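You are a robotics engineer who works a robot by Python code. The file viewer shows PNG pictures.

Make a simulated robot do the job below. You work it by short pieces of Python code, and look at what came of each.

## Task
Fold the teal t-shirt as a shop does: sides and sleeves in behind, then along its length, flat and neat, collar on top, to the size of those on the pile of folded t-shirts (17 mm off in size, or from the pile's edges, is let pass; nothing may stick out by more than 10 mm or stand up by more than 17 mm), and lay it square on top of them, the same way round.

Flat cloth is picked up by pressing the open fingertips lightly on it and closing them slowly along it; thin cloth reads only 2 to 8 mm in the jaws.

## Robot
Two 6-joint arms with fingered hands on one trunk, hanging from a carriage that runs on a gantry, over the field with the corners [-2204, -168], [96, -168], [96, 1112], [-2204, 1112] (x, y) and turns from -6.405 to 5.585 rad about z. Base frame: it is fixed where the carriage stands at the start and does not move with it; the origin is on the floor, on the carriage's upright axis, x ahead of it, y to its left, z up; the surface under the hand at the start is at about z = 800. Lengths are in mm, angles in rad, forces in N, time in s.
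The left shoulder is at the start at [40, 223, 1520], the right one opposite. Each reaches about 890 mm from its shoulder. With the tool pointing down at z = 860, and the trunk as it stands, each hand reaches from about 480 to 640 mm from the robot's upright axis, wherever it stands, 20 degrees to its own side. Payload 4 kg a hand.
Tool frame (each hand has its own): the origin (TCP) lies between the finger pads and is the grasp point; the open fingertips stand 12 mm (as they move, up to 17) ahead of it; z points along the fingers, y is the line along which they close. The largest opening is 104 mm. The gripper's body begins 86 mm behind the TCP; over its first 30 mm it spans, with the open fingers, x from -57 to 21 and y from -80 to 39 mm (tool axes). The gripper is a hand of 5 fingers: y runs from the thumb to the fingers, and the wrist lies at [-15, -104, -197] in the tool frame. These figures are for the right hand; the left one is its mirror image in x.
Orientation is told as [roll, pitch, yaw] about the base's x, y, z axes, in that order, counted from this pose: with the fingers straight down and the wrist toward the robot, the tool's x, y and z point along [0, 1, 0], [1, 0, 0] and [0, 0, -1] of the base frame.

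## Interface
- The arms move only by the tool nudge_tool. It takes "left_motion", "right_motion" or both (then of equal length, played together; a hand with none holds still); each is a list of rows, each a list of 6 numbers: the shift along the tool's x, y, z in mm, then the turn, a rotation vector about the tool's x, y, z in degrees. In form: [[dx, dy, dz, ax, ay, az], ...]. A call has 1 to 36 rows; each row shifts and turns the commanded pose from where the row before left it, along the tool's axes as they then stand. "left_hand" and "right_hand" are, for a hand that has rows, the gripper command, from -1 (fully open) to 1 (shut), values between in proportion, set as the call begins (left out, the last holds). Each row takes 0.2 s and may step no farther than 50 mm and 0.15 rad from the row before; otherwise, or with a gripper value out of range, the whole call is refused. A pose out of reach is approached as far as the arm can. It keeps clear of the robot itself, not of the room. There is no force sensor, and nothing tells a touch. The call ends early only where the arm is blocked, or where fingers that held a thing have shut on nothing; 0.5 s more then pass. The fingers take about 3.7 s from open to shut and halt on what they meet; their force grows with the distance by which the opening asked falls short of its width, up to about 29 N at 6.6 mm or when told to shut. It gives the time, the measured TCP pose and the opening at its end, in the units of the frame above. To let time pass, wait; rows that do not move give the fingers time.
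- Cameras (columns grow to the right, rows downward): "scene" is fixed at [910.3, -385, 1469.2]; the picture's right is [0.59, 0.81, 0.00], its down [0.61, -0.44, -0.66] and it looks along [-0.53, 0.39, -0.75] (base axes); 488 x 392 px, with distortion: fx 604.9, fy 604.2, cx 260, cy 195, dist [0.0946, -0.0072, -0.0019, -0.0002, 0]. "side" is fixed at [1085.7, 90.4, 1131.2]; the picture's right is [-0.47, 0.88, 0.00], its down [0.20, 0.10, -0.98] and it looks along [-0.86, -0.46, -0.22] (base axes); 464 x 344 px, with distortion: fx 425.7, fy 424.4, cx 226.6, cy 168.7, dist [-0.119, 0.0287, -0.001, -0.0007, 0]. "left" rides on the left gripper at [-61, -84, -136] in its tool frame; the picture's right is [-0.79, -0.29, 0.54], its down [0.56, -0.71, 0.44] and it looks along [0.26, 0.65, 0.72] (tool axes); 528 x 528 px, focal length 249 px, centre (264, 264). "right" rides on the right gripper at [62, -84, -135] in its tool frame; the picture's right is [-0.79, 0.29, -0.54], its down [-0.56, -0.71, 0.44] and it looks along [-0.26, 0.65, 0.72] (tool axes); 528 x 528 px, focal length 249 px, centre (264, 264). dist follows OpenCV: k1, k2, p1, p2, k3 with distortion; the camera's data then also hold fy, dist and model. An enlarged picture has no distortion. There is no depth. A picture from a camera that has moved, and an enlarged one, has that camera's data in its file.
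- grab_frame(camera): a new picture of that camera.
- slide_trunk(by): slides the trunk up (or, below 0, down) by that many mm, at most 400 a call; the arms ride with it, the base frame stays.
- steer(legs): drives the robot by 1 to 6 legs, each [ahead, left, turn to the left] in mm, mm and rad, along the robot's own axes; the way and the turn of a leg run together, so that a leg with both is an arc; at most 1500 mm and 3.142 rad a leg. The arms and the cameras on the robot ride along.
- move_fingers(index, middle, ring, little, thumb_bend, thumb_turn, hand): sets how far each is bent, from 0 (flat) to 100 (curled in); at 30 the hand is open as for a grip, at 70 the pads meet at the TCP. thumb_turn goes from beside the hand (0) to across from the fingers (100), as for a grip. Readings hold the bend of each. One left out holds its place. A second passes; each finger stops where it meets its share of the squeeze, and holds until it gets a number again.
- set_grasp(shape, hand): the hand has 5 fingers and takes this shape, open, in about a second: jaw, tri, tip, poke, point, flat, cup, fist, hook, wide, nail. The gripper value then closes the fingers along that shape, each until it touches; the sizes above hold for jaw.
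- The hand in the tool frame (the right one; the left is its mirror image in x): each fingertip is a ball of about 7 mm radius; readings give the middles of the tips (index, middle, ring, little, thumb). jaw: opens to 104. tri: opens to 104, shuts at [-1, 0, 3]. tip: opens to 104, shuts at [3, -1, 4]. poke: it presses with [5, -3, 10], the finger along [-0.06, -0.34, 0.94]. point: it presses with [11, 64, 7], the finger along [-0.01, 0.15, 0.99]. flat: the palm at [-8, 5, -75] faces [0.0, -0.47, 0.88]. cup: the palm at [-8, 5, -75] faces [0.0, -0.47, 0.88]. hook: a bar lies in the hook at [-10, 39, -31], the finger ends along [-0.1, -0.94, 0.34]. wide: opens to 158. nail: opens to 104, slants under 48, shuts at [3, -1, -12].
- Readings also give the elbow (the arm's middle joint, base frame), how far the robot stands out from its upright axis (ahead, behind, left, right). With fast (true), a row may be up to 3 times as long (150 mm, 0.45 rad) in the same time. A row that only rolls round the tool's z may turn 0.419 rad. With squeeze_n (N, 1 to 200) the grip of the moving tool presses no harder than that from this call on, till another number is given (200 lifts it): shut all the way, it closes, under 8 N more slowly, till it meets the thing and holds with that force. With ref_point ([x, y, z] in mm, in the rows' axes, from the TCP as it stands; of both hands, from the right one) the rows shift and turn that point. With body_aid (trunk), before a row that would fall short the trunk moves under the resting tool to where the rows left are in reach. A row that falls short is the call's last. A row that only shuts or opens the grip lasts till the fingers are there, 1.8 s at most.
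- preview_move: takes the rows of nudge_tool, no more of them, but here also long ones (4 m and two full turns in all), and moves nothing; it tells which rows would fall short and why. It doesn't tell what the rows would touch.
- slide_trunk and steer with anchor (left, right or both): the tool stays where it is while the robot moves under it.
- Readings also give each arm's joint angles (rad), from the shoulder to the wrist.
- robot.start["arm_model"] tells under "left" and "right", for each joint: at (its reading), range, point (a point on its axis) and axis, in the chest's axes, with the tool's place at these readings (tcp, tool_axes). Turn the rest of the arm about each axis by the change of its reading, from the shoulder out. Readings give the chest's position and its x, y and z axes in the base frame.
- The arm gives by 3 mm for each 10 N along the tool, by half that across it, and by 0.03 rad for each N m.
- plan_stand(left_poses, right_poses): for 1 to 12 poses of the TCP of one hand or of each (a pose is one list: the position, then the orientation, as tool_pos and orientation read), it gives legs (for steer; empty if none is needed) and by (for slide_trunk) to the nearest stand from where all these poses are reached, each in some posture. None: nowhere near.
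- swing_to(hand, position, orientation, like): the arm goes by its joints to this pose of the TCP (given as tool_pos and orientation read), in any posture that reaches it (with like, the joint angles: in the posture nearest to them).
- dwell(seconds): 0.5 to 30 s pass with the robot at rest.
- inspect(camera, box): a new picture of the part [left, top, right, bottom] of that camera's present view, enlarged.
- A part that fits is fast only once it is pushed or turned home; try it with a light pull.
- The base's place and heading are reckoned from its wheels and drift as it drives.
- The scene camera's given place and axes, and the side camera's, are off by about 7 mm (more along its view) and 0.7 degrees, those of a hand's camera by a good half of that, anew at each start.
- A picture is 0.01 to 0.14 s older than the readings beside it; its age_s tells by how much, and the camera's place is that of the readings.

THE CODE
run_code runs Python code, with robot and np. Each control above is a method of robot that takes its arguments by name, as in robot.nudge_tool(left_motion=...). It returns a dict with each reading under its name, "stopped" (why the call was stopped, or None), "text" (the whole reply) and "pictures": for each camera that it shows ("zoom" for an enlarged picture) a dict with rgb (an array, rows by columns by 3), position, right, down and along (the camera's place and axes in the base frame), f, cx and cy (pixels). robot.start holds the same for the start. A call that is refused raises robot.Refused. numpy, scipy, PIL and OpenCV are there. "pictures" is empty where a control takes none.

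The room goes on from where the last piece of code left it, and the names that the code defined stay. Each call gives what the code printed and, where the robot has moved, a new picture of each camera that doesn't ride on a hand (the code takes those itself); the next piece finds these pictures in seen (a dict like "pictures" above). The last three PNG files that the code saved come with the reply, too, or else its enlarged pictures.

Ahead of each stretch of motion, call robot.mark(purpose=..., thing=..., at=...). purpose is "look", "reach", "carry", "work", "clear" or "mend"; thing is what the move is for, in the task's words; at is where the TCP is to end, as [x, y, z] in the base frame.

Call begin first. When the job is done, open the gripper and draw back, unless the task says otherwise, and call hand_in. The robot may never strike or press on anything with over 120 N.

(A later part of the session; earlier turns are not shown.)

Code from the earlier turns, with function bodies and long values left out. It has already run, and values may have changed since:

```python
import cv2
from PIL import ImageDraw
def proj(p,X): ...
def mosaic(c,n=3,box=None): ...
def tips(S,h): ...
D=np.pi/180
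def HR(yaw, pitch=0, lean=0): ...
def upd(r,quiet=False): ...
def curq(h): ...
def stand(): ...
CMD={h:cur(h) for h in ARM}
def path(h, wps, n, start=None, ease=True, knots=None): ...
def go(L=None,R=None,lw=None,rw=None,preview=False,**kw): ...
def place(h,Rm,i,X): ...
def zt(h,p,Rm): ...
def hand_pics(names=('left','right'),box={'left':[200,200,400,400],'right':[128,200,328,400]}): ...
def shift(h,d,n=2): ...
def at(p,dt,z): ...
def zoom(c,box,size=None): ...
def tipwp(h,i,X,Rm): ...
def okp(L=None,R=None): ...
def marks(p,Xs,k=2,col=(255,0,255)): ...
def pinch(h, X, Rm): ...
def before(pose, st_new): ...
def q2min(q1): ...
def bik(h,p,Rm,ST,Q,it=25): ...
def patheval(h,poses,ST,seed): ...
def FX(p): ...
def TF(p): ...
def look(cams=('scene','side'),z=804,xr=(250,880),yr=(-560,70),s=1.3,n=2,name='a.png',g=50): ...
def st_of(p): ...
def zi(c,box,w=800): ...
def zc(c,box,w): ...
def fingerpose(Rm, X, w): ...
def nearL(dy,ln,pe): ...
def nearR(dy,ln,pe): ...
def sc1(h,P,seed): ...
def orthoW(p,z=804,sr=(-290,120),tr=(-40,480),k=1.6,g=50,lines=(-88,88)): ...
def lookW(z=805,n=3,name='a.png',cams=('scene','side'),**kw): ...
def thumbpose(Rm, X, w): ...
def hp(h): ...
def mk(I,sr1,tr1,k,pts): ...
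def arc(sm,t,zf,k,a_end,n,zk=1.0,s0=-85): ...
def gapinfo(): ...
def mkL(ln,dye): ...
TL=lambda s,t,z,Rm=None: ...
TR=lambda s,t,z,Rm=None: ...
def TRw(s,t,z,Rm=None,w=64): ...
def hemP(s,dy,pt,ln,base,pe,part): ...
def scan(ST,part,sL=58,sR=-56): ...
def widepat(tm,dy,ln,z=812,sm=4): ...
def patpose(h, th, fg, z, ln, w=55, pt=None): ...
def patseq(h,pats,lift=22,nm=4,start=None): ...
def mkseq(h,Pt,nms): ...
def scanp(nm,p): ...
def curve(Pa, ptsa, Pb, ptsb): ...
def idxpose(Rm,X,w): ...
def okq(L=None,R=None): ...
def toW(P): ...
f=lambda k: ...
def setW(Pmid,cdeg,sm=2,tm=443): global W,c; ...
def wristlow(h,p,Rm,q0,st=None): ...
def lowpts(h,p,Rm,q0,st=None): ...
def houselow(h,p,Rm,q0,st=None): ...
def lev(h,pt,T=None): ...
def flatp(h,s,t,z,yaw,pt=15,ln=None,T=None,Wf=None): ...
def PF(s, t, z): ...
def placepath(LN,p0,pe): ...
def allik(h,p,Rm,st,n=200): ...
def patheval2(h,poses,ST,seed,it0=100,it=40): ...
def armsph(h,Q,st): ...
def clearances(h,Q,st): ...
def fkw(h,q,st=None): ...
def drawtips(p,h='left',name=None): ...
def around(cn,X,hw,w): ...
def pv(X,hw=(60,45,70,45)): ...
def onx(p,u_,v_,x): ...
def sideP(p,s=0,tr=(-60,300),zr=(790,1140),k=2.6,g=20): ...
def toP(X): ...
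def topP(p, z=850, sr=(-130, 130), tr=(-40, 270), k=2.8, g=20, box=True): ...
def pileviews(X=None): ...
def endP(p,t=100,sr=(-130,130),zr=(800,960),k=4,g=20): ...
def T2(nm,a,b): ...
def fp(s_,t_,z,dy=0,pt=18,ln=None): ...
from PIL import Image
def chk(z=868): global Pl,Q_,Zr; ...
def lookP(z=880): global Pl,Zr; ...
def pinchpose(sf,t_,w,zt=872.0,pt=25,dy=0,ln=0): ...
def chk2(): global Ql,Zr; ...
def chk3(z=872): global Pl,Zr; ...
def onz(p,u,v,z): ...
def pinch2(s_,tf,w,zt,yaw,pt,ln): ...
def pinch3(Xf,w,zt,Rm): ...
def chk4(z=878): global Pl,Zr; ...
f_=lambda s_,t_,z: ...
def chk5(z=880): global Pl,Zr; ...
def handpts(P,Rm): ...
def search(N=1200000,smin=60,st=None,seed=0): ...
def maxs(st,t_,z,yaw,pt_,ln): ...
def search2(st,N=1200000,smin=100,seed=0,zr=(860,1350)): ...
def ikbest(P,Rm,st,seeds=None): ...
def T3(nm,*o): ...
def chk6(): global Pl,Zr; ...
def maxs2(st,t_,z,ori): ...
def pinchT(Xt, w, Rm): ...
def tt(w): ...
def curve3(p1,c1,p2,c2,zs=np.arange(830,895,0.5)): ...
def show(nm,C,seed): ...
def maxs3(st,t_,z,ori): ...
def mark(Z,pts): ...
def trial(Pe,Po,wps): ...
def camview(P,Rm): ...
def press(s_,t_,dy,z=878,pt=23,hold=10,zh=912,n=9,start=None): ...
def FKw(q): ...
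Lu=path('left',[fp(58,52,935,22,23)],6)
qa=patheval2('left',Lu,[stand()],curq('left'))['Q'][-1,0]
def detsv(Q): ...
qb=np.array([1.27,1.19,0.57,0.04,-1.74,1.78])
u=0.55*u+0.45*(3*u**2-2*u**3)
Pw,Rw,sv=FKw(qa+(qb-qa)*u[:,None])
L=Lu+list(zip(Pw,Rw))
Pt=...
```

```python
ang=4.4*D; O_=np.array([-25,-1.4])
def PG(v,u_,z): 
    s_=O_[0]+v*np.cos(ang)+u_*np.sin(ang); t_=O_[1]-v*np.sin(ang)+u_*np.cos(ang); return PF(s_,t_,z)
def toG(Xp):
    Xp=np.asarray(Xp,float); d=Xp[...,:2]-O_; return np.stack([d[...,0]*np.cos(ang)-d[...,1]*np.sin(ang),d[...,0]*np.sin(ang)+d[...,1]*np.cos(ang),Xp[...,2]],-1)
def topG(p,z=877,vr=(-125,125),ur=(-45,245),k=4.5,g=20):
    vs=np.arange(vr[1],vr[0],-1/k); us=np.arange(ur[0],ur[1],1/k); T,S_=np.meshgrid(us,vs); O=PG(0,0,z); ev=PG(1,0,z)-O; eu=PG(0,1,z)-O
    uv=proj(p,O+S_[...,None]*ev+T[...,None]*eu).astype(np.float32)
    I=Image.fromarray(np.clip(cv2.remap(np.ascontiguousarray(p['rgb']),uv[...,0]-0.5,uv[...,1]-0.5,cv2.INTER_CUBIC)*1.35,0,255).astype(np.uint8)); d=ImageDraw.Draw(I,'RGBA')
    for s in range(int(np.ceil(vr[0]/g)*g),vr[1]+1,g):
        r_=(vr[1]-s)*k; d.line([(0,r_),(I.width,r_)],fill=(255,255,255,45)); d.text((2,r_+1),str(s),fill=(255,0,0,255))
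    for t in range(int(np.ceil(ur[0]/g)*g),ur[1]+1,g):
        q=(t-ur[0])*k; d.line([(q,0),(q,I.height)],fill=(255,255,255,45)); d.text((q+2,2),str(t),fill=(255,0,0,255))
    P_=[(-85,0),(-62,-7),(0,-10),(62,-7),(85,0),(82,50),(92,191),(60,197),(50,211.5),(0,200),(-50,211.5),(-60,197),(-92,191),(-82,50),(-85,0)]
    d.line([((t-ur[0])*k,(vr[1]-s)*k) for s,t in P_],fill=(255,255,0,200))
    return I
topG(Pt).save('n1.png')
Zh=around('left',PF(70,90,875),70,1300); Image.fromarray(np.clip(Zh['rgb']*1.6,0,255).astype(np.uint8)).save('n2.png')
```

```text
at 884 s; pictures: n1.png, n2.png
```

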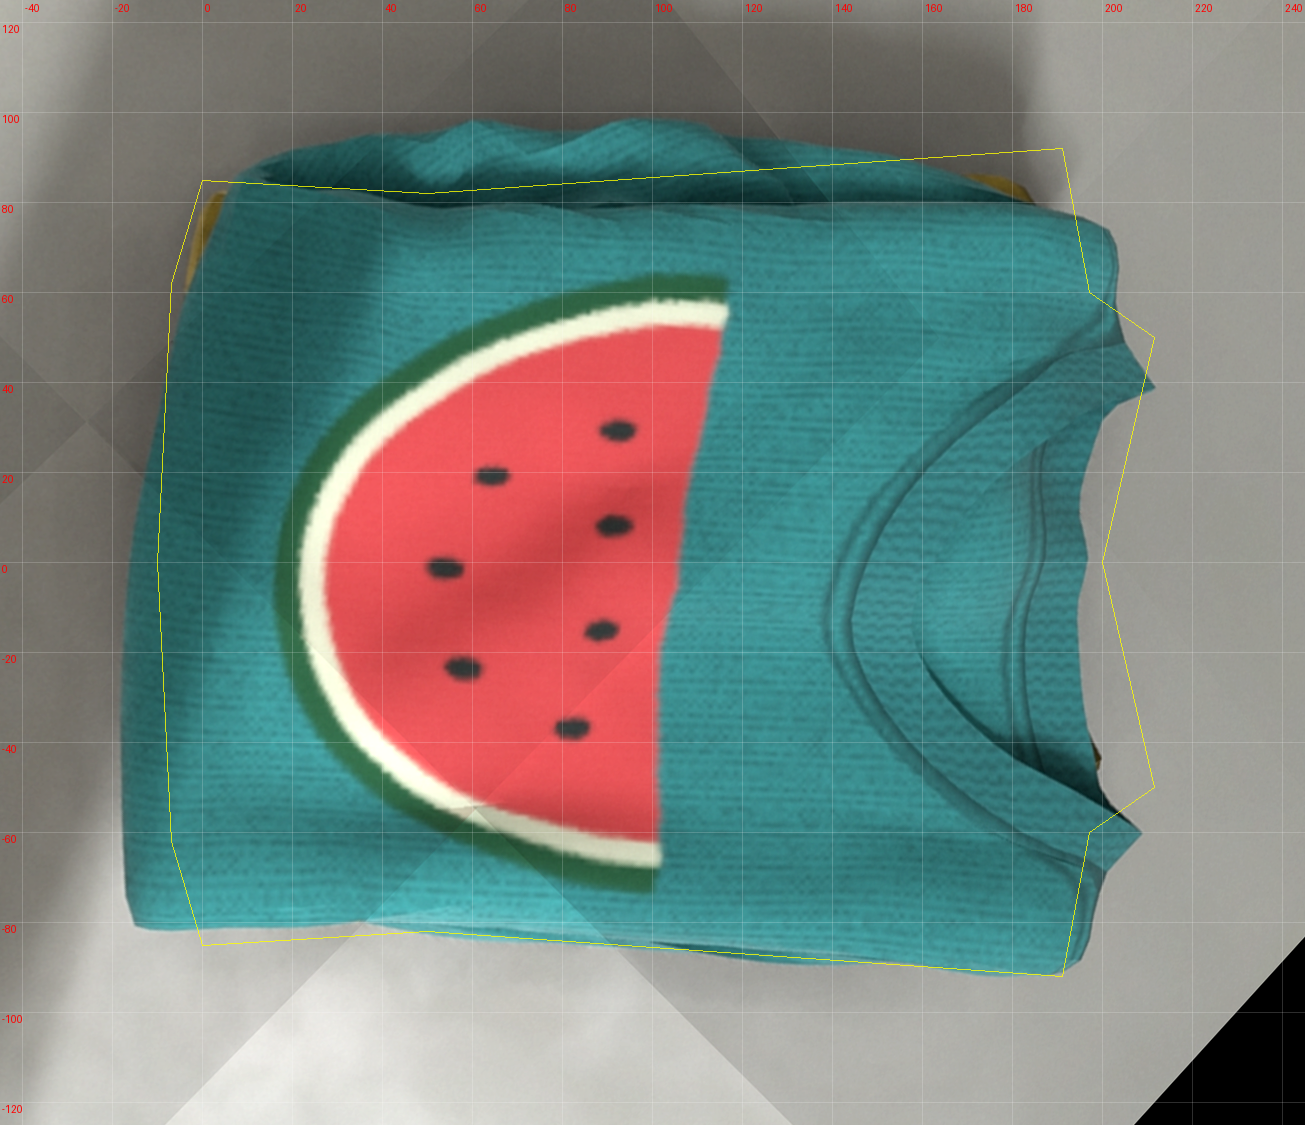

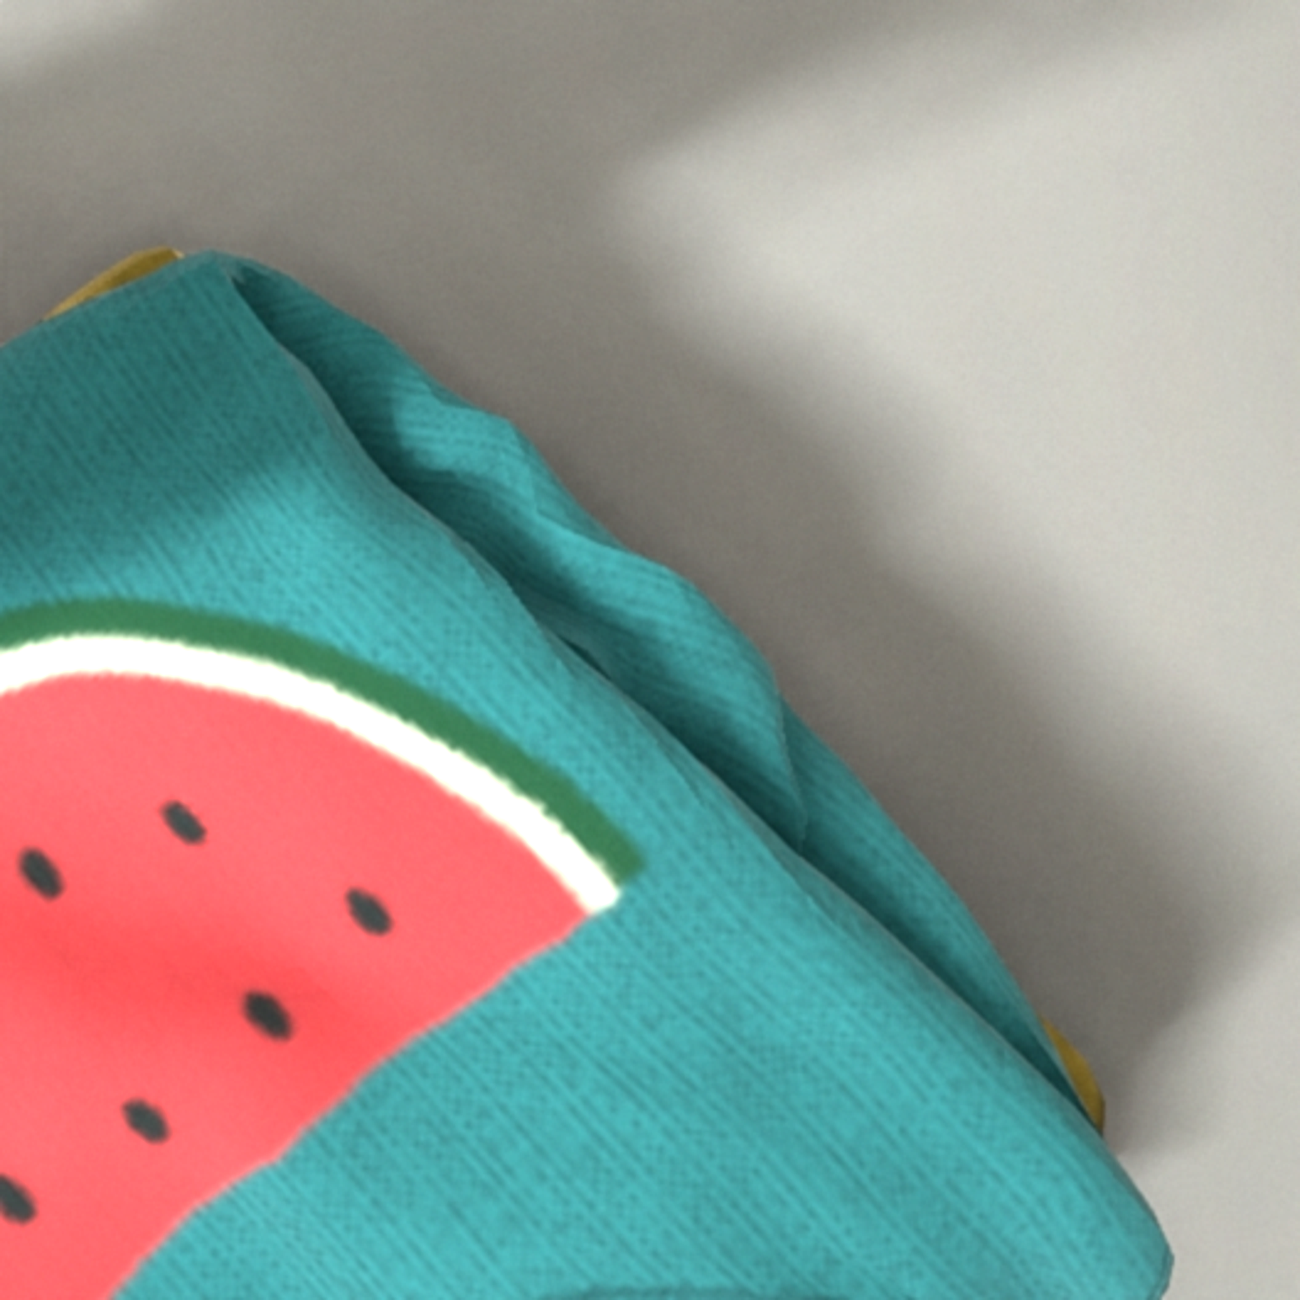

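```python
robot.mark(purpose='mend',thing="teal t-shirt: far fold of the lower half, to tuck it in",at=PF(45,85,862).round(1).tolist())
r=upd(robot.move_fingers(index=42,middle=42,ring=42,little=38,thumb_bend=0,thumb_turn=0,hand='left'),True)
print(np.array(r['left_fingertips'])); print([ (k,r[k]) for k in r if 'bend' in k])
Z=around('left',CMD['left'][0],150,900); Image.fromarray(np.clip(Z['rgb']*1.5,0,255).astype(np.uint8)).save('n1.png')
```

```text
[[ -11.5   59.1    3. ]
 [   9.3   55.9    7.3]
 [  32.6   73.4   -2.7]
 [  55.2   54.2  -19.1]
 [-107.8  -30.9  -81.5]]
[('left_bend', [30.0, 31.0, 18.0, 31.0, 14.0, 0.0]), ('right_bend', [0.0, 0.0, 0.0, 0.0, 70.0, 0.0])]
at 885 s; pictures: scene, side, n1.png
```

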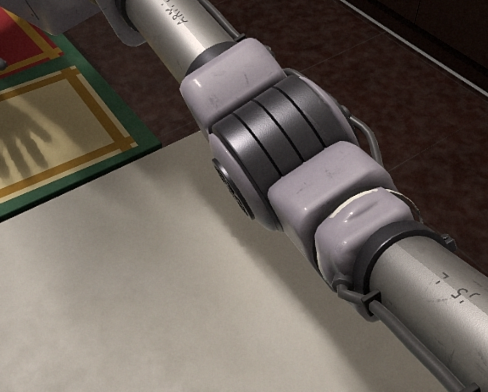

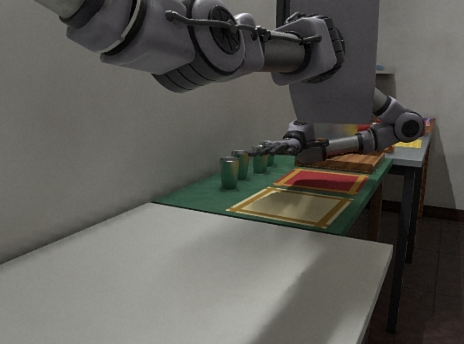

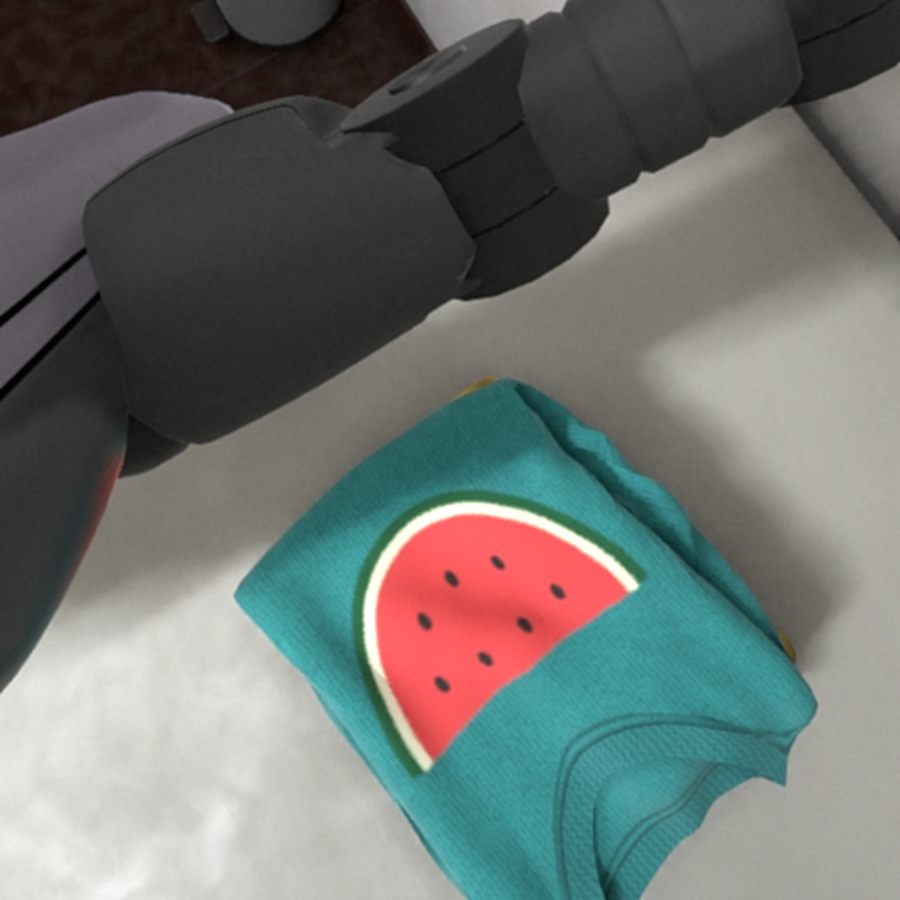

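```python
r=upd(robot.move_fingers(thumb_bend=66,thumb_turn=0,hand='left'),True)
print(np.array(r['left_fingertips']),r['left_bend'])
```

```text
[[ -9.8  45.5   3.3]
 [  9.8  44.7   3.7]
 [ 32.6  73.4  -2.7]
 [ 53.   47.5 -14.5]
 [-93.5  10.3 -61.7]] [41.0, 42.0, 18.0, 38.0, 42.0, 0.0]
at 886 s; pictures: scene, side
```

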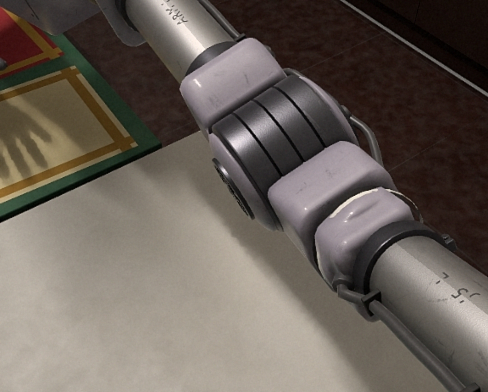

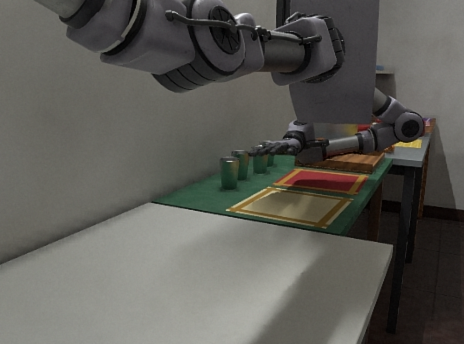

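```python
r=upd(robot.move_fingers(ring=42,hand='left'),True)
print(np.array(r['left_fingertips']),r['left_bend'])
HK=np.array(r['left_fingertips'])
```

```text
[[ -9.2  43.1   3.7]
 [  9.8  44.7   3.7]
 [ 31.9  67.3  -0.9]
 [ 53.   47.5 -14.5]
 [-93.7  11.6 -62.3]] [42.0, 42.0, 24.0, 38.0, 40.0, 0.0]
at 888 s; pictures: scene, side
```

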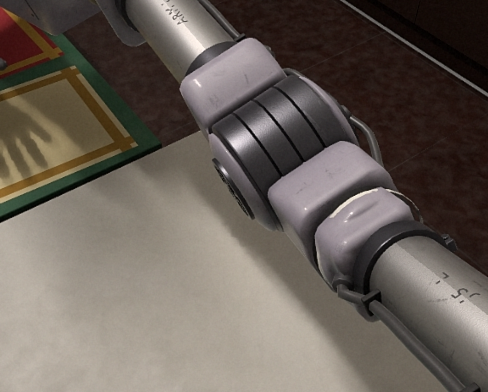

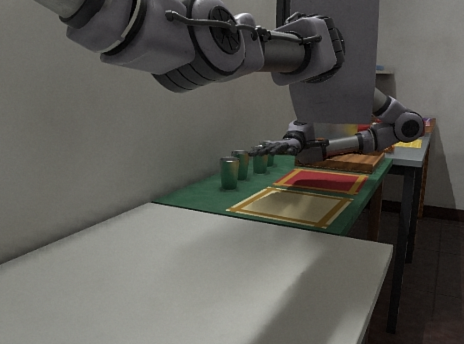

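```python
r=upd(robot.move_fingers(index=40,middle=40,ring=40,little=36,thumb_bend=66,thumb_turn=0,hand='left'),True)
print(np.array(r['left_fingertips']),r['left_bend'])
HK=np.array([[-9.5,46,3.3],[9.8,47,3.7],[30,47,0],[53.5,49,-15],[-45,53,-47]])
def hk(s_,t_,z,yaw,pt,ln=0,i=1):
    Rm=HR(yaw,pt,ln); return PF(s_,t_,z)-Rm@HK[i],Rm
for yaw,pt,ln in ((17,10,-4),(17,18,-4),(17,25,-4),(17,18,-12),(10,18,-4),(17,5,-4)):
    o=[]
    for s_ in (96,72):
        P,Rm=hk(s_,88,872,yaw,pt,ln); q,sc,sv=ikbest(P,Rm,stand()); o.append((round(float(sc),1),round(float(sv)),q.round(2).tolist()))
    print(yaw,pt,ln,o,toP(P+HK@Rm.T).round(0).tolist())
```

```text
[[ -9.6  45.2   4.1]
 [ 10.2  46.1   4.1]
 [ 30.4  46.5  -0.1]
 [ 53.   47.5 -14.5]
 [-91.3  12.5 -62.3]] [40.0, 40.0, 40.0, 38.0, 39.0, 0.0]
17 10 -4 [(0.7, 20, [0.63, 1.03, 0.53, 0.15, -0.91, 1.0]), (1.1, 32, [0.28, 1.12, 0.87, 0.33, -1.05, 1.2])] [[72.0, 107.0, 874.0], [72.0, 88.0, 872.0], [70.0, 68.0, 874.0], [68.0, 43.0, 888.0], [73.0, 139.0, 927.0]]
17 18 -4 [(1.1, 33, [0.38, 1.04, 0.71, 0.08, -0.88, 1.24]), (1.3, 38, [0.14, 1.11, 0.95, 0.18, -0.99, 1.4])] [[72.0, 107.0, 873.0], [72.0, 88.0, 872.0], [70.0, 68.0, 874.0], [65.0, 43.0, 887.0], [65.0, 140.0, 926.0]]
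17 25 -4 [(1.3, 40, [0.29, 1.02, 0.74, -0.09, -0.83, 1.43]), (1.5, 44, [0.08, 1.08, 0.95, -0.0, -0.95, 1.55])] [[72.0, 107.0, 873.0], [72.0, 88.0, 872.0], [69.0, 68.0, 874.0], [64.0, 44.0, 887.0], [59.0, 140.0, 924.0]]
17 18 -12 [(1.2, 35, [0.12, 1.14, 0.86, 0.25, -0.79, 1.44]), (1.1, 32, [-0.92, 1.67, 1.12, 0.55, -0.59, 2.32])] [[71.0, 107.0, 876.0], [72.0, 88.0, 872.0], [70.0, 68.0, 871.0], [67.0, 42.0, 881.0], [62.0, 132.0, 932.0]]
10 18 -4 [(1.1, 34, [0.16, 1.13, 0.84, 0.26, -0.81, 1.24]), (0.9, 28, [-0.13, 1.24, 1.05, 0.34, -0.86, 1.48])] [[70.0, 107.0, 873.0], [72.0, 88.0, 872.0], [72.0, 68.0, 874.0], [71.0, 43.0, 887.0], [59.0, 139.0, 926.0]]
17 5 -4 [(-6.4, 5, [1.04, 1.0, 0.14, -0.01, -0.8, 0.8]), (0.9, 27, [0.44, 1.1, 0.76, 0.36, -1.08, 1.05])] [[72.0, 107.0, 874.0], [72.0, 88.0, 872.0], [70.0, 68.0, 874.0], [69.0, 43.0, 888.0], [77.0, 139.0, 927.0]]
at 889 s; pictures: scene, side
```

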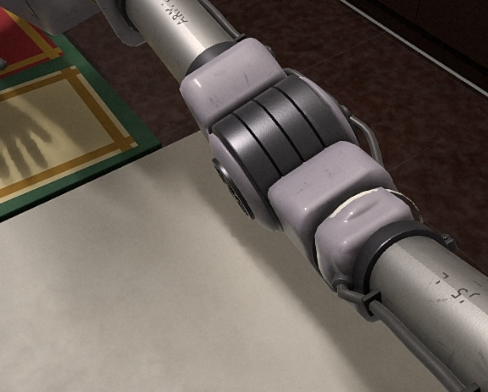

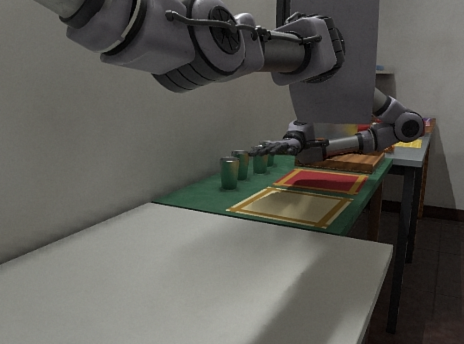

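```python
HK=np.array(r['left_fingertips'])
ev=PG(1,0,0)-PG(0,0,0); eu=PG(0,1,0)-PG(0,0,0)
Pd=hk(94,84,872.5,17,14,-5); Ph=hk(90,84,925,19,15,-5)
q1=curq('left'); q2=ikbest(*Ph,stand())[0]; print(q2.round(2))
u=np.linspace(0,1,19)[1:]; u=0.55*u+0.45*(3*u**2-2*u**3)
Pw,Rw,sv=FKw(q1+(q2-q1)*u[:,None]); print(sv.round(0), [toP(p+HK@Rm.T)[1].round(0).tolist() for p,Rm in list(zip(Pw,Rw))[::3]], np.linalg.norm(np.array([p+HK@Rm.T for p,Rm in zip(Pw,Rw)])-[1086,90,1131],axis=2).min().round(0))
L=list(zip(Pw,Rw))[:-1]+[Ph]; L+=path('left',[hk(95,84,900,17,14,-5),Pd],8,start=Ph)
e=patheval2('left',L,[stand()],curq('left')); print(e['ok'],e['sv'].round(0),e['marg'].round(2),e['Q'][-1,0].round(2))
robot.mark(purpose='mend',thing="teal t-shirt: far fold of the lower half, to tuck it in",at=Pd[0].round(1).tolist())
if e['ok'][0] and e['sv'][0]>8 and okp(L):
    r=go(L); print(toP(tips(r,'left')).round(1))
    Za=around('left',PF(80,84,880),75,1000); Image.fromarray(np.clip(Za['rgb']*1.5,0,255).astype(np.uint8)).save('n1.png')
    Zr=around('right',PF(0,110,870),40,1500); sideP(Zr,tr=(-50,270),zr=(790,960),k=4).save('n2.png')
```

```text
[ 0.33  1.16  0.87  0.26 -1.06  1.22]
[12. 13. 13. 14. 15. 16. 16. 18. 19. 20. 21. 22. 23. 25. 26. 27. 28. 29.] [[28.0, -12.0, 1046.0], [47.0, -0.0, 1037.0], [68.0, 18.0, 1022.0], [84.0, 40.0, 999.0], [91.0, 62.0, 970.0], [92.0, 78.0, 941.0]] 230.0
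[ True] [12.] [0.28] [ 0.39  1.08  0.72  0.2  -0.91  1.17]
t 894.6 stopped None base [96.5, -160.9, -1.291] chest [96.4, -164.1, 1170.6] hd -73.81
  left [1087.8, -233.6, 866.5] [ -5.  -14.3  17.4] w 91.2 q [ 0.36  1.08  0.74  0.21 -0.92  1.2 ]
  right [90.5, -278.5, 860.9] [ 10.8 -35.9 -10.7] w 96.0 q [-1.06  0.24  2.46 -1.68  1.04  1.68]
   left meas-cmd [-0.9  1.3  0.3] [ 0.1 -0.3  0.4] tips [[1133.3, -229.7, 874.5], [1128.7, -210.5, 873.1], [1122.3, -191.0, 875.5], [1110.5, -312.8, 936.8]]
[[ 93.7 102.  874.5]
 [ 93.3  82.3 873.1]
 [ 91.2  61.9 875.5]
 [ 87.   39.1 888.1]
 [ 53.7 178.3 936.8]]
at 895 s; pictures: scene, side, n1.png, n2.png
```

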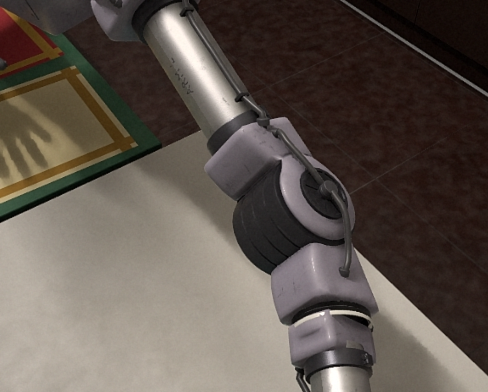

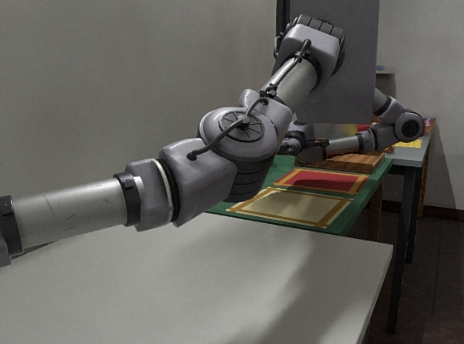

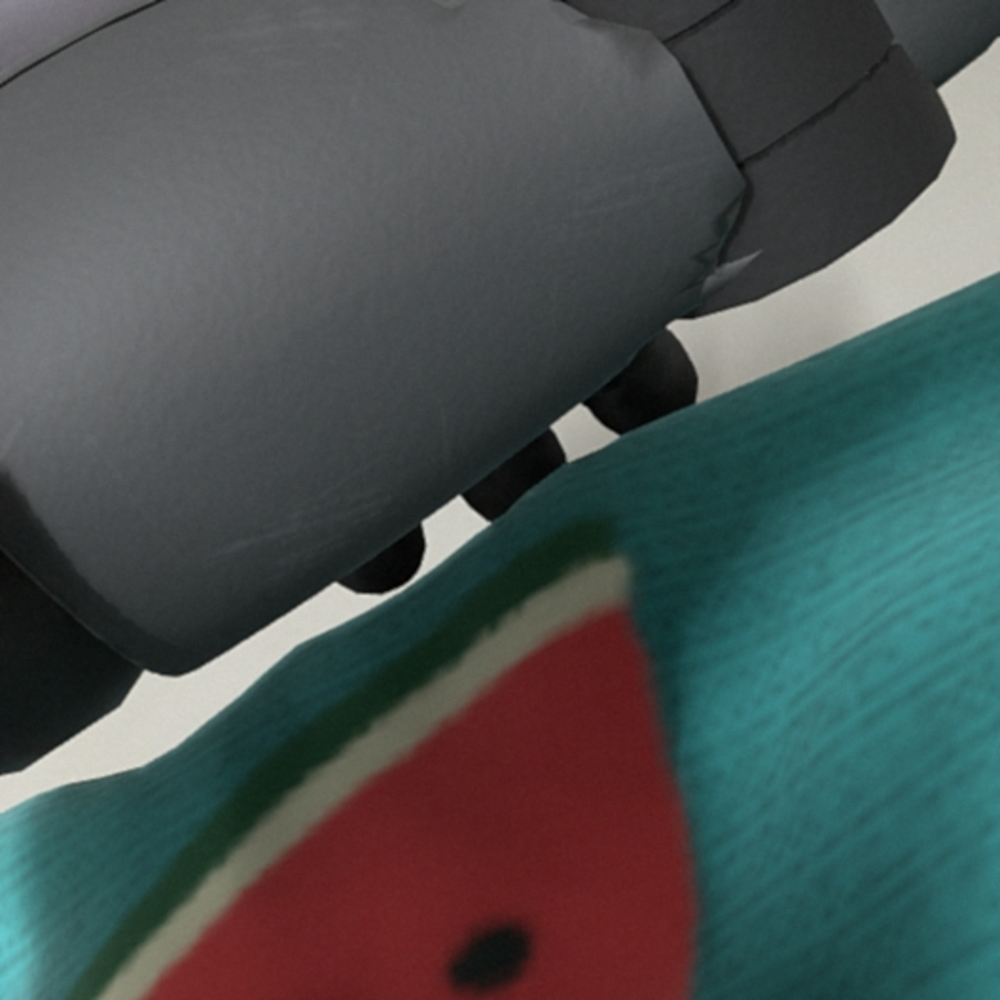

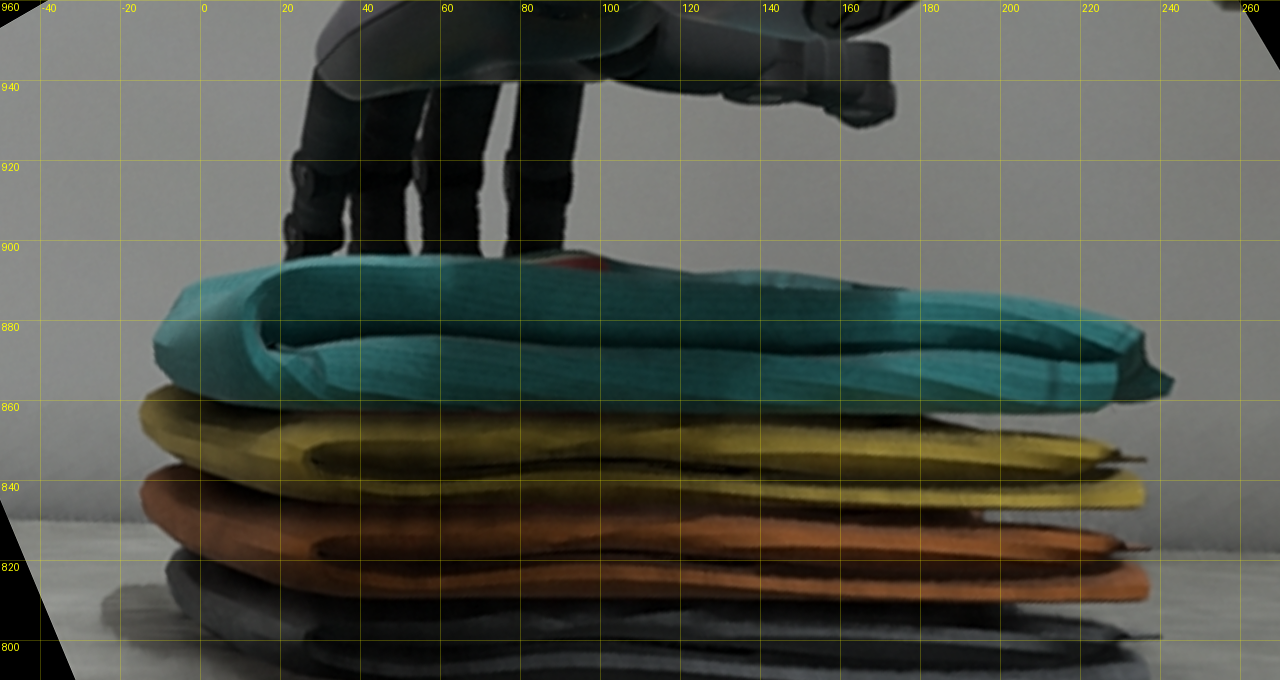

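```python
Z0=Za
P1=(Pd[0]+[0,0,-3]-4*ev,Pd[1]); P2=(Pd[0]+[0,0,-2.5]-23*ev,Pd[1])
robot.mark(purpose='mend',thing="teal t-shirt: tuck the far fold in",at=P2[0].round(1).tolist())
L=path('left',[P1,P2],9)+[P2]*2
if okp(L):
    r=go(L); print(toP(tips(r,'left')).round(1))
    Za=around('left',PF(70,84,880),75,1000); Image.fromarray(np.clip(Za['rgb']*1.5,0,255).astype(np.uint8)).save('n1.png')
    Zr=around('right',PF(0,110,870),40,1500); sideP(Zr,tr=(-50,270),zr=(790,960),k=4).save('n2.png')
```

```text
t 897.0 stopped None base [96.5, -160.9, -1.291] chest [96.5, -164.0, 1170.6] hd -73.81
  left [1066.2, -240.5, 863.7] [ -5.  -14.4  17.3] w 91.2 q [ 0.13  1.15  0.96  0.3  -1.    1.37]
  right [90.7, -278.5, 860.9] [ 10.8 -35.9 -10.7] w 96.0 q [-1.06  0.24  2.46 -1.68  1.04  1.68]
   left meas-cmd [-0.4  1.   0. ] [ 0.1 -0.4  0.3] tips [[1111.7, -236.7, 871.8], [1107.1, -217.5, 870.3], [1100.8, -198.0, 872.8], [1088.7, -319.8, 934.0]]
[[ 71.1 104.3 871.8]
 [ 70.7  84.5 870.3]
 [ 68.7  64.1 872.8]
 [ 64.5  41.3 885.4]
 [ 30.9 180.5 934. ]]
at 897 s; pictures: scene, side, n1.png, n2.png
```

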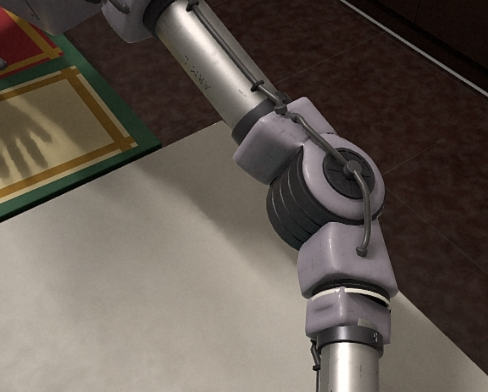

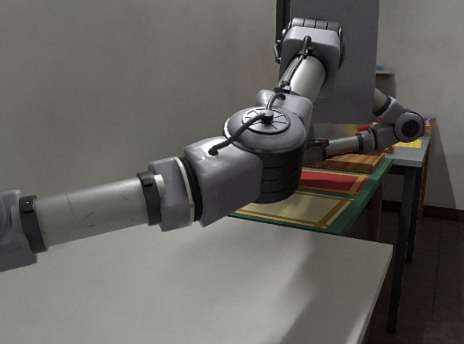

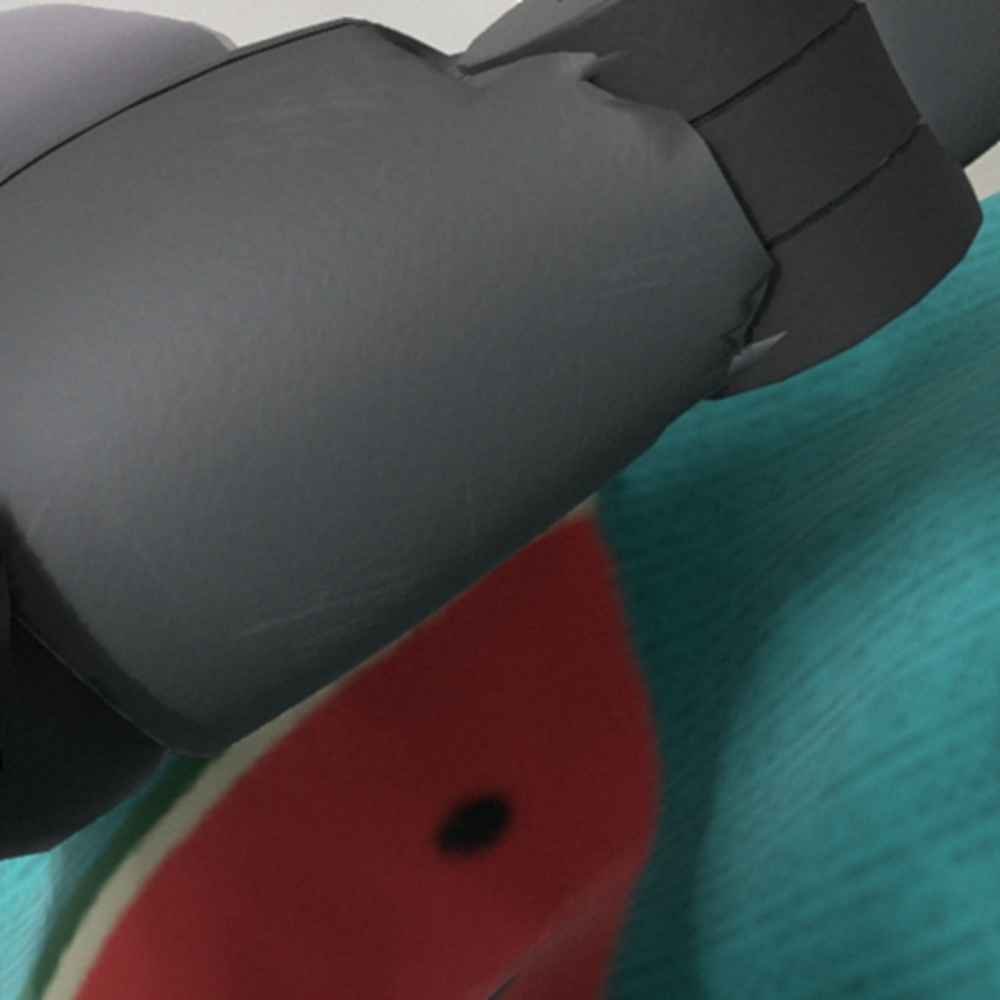

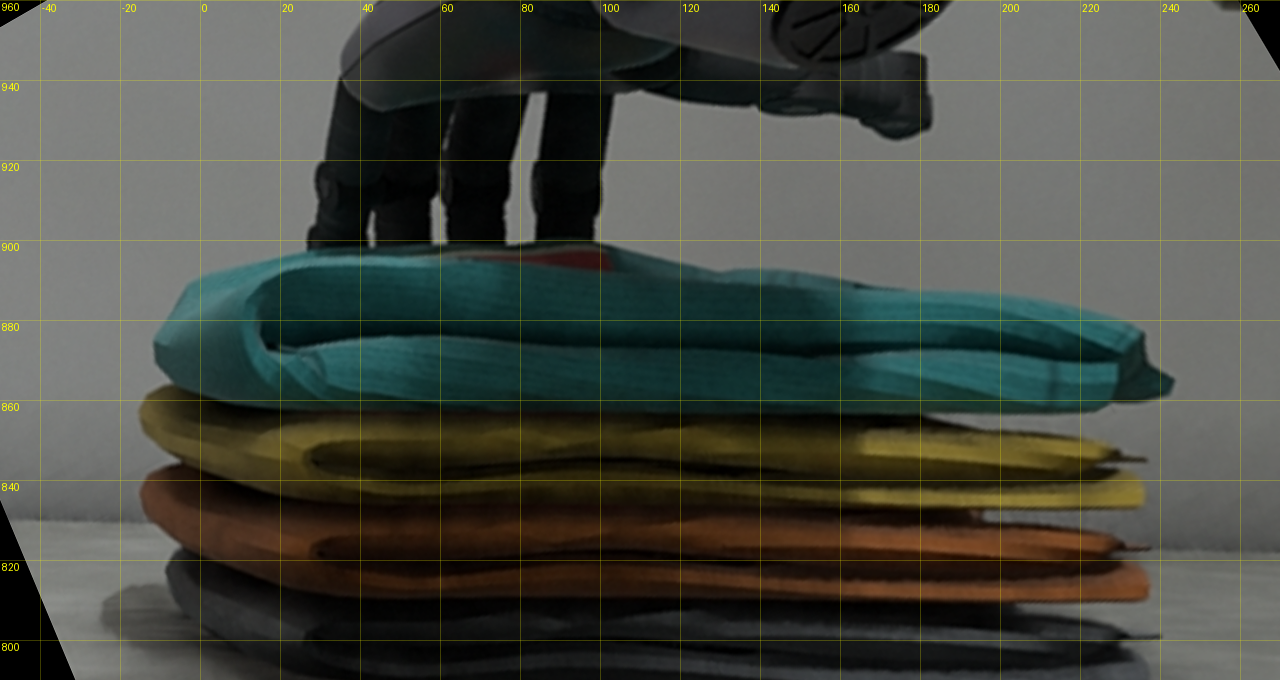

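```python
def tuck(s0,s1,t_,yaw,start,z=870,n1=8):
    A=hk(s0,t_,z,yaw,14,-5); B=hk(s1,t_+(s0-s1)*0.077,z,yaw,14,-5)
    out=(start[0]+17*ev,start[1])
    return path('left',[out,A],n1,start=start)+path('left',[B],5,start=A)+[B]
La=tuck(92,74,124,15,CMD['left'])
Lb=tuck(88,69,46,12,La[-1],n1=11)
Lc=path('left',[(Lb[-1][0]+16*ev+[0,0,2],Lb[-1][1]),hk(88,55,925,22,14,-5)],8,start=Lb[-1])
for Lx in (La,Lb,Lc):
    print([toP(p+HK@Rm.T)[1].round(0).tolist() for p,Rm in Lx[::2]])
e=patheval2('left',La+Lb+Lc,[stand()],curq('left')); print(e['ok'],e['sv'].round(0),e['marg'].round(2),e['Q'][-1,0].round(2))
print(toP(Lb[-1][0]+HK@Lb[-1][1].T).round(0))
```

```text
[[77.0, 84.0, 870.0], [90.0, 85.0, 870.0], [94.0, 96.0, 870.0], [93.0, 116.0, 870.0], [89.0, 124.0, 870.0], [81.0, 125.0, 870.0], [74.0, 125.0, 870.0]]
[[82.0, 126.0, 870.0], [92.0, 121.0, 870.0], [94.0, 109.0, 870.0], [95.0, 89.0, 870.0], [92.0, 66.0, 870.0], [88.0, 46.0, 870.0], [81.0, 47.0, 870.0], [72.0, 47.0, 870.0], [69.0, 47.0, 870.0]]
[[79.0, 46.0, 871.0], [88.0, 45.0, 877.0], [90.0, 46.0, 893.0], [89.0, 52.0, 916.0]]
[False] [0.] [0.15] [-0.63  1.65  1.07  0.88 -0.84  1.8 ]
[[ 68.  67. 871.]
 [ 69.  47. 870.]
 [ 69.  27. 872.]
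 [ 67.   3. 885.]
 [ 18. 143. 935.]]
at 897 s; pictures: none, as the robot has not moved
```

```python
def tuck(s0,s1,t_,yaw,start,z=870,n1=8,pt=14,ln=-5):
    A=hk(s0,t_,z,yaw,pt,ln); B=hk(s1,t_+(s0-s1)*0.077,z,yaw,pt,ln)
    out=(start[0]+17*ev,start[1])
    return path('left',[out,A],n1,start=start)+path('left',[B],5,start=A)+[B]
for yaw,pt,ln in ((17,14,0),(17,22,0),(20,14,0),(20,14,4),(17,14,6),(24,14,0),(17,8,2)):
    Lb=tuck(88,69,44,yaw,La[-1],n1=11,pt=pt,ln=ln)
    Lc=path('left',[(Lb[-1][0]+16*ev+[0,0,2],Lb[-1][1]),hk(86,50,925,yaw+6,pt,ln)],8,start=Lb[-1])
    e=patheval2('left',La+Lb+Lc,[stand()],curq('left')); print(yaw,pt,ln,e['ok'],e['sv'].round(0),e['marg'].round(2),toP(Lb[-1][0]+HK@Lb[-1][1].T).round(0)[:4].tolist())
```

```text
17 14 0 [ True] [20.] [0.43] [[70.0, 65.0, 870.0], [69.0, 45.0, 870.0], [67.0, 25.0, 874.0], [62.0, 3.0, 888.0]]
17 22 0 [ True] [20.] [0.43] [[70.0, 65.0, 870.0], [69.0, 45.0, 870.0], [66.0, 25.0, 874.0], [60.0, 3.0, 888.0]]
20 14 0 [ True] [20.] [0.43] [[71.0, 65.0, 870.0], [69.0, 45.0, 870.0], [66.0, 26.0, 874.0], [60.0, 3.0, 888.0]]
20 14 4 [ True] [18.] [0.4] [[71.0, 65.0, 868.0], [69.0, 45.0, 870.0], [65.0, 26.0, 876.0], [60.0, 5.0, 891.0]]
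17 14 6 [ True] [18.] [0.4] [[70.0, 65.0, 868.0], [69.0, 45.0, 870.0], [66.0, 26.0, 876.0], [61.0, 5.0, 893.0]]
24 14 0 [ True] [19.] [0.42] [[72.0, 65.0, 870.0], [69.0, 45.0, 870.0], [64.0, 26.0, 874.0], [57.0, 4.0, 888.0]]
17 8 2 [ True] [14.] [0.37] [[70.0, 65.0, 869.0], [69.0, 45.0, 870.0], [67.0, 26.0, 875.0], [64.0, 4.0, 890.0]]
at 897 s; pictures: none, as the robot has not moved
```

```python
Lb=tuck(88,69,44,17,La[-1],n1=11,pt=12,ln=1)
Lc=path('left',[(Lb[-1][0]+16*ev+[0,0,2],Lb[-1][1]),hk(84,46,925,24,12,1)],8,start=Lb[-1])
e=patheval2('left',La+Lb+Lc,[stand()],curq('left')); print(e['ok'],e['sv'].round(0))
robot.mark(purpose='mend',thing="teal t-shirt: tuck the far fold in",at=La[-1][0].round(1).tolist())
if e['ok'][0] and e['sv'][0]>8 and okp(La+Lb):
    r=go(La+Lb); print(toP(tips(r,'left')).round(1))
    robot.mark(purpose='clear',thing="teal t-shirt",at=Lc[-1][0].round(1).tolist())
    if okp(Lc):
        r=go(Lc); lookP(885)
```

```text
[ True] [20.]
t 903.4 stopped None base [96.5, -160.9, -1.291] chest [96.4, -164.0, 1170.6] hd -73.81
  left [1055.9, -201.7, 864.0] [  0.8 -12.3  17. ] w 91.2 q [-0.11  1.28  1.04  0.48 -1.04  1.42]
  right [90.6, -278.5, 860.9] [ 10.8 -35.9 -10.7] w 96.0 q [-1.06  0.24  2.46 -1.68  1.04  1.68]
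   left meas-cmd [-0.3  1.3 -0.3] [-0.1 -0.4 -0. ] tips [[1101.8, -197.6, 869.5], [1096.8, -178.5, 870.0], [1090.3, -159.4, 874.4], [1084.1, -286.0, 925.9]]
[[ 69.8  64.  869.5]
 [ 68.9  44.2 870. ]
 [ 66.7  24.1 874.4]
 [ 62.7   2.7 889.3]
 [ 33.6 146.5 925.9]]
t 905.4 stopped None base [96.5, -161.0, -1.291] chest [96.4, -164.3, 1170.6] hd -73.81
  left [1073.2, -203.9, 919.0] [  1.1 -11.8  24.2] w 91.2 q [ 0.4   1.16  0.82  0.23 -1.22  1.17]
  right [90.6, -278.9, 860.9] [ 10.8 -35.9 -10.7] w 96.0 q [-1.06  0.24  2.46 -1.68  1.04  1.68]
   left meas-cmd [-0.9  1.2 -0.3] [-0.   0.2  0.2] tips [[1118.3, -194.1, 924.1], [1110.9, -175.7, 924.6], [1102.1, -157.6, 929.2], [1112.4, -284.0, 980.4]]
[ -56.205  147.64  1038.451]
at 905 s; pictures: scene, side, n1.png, n2.png
```

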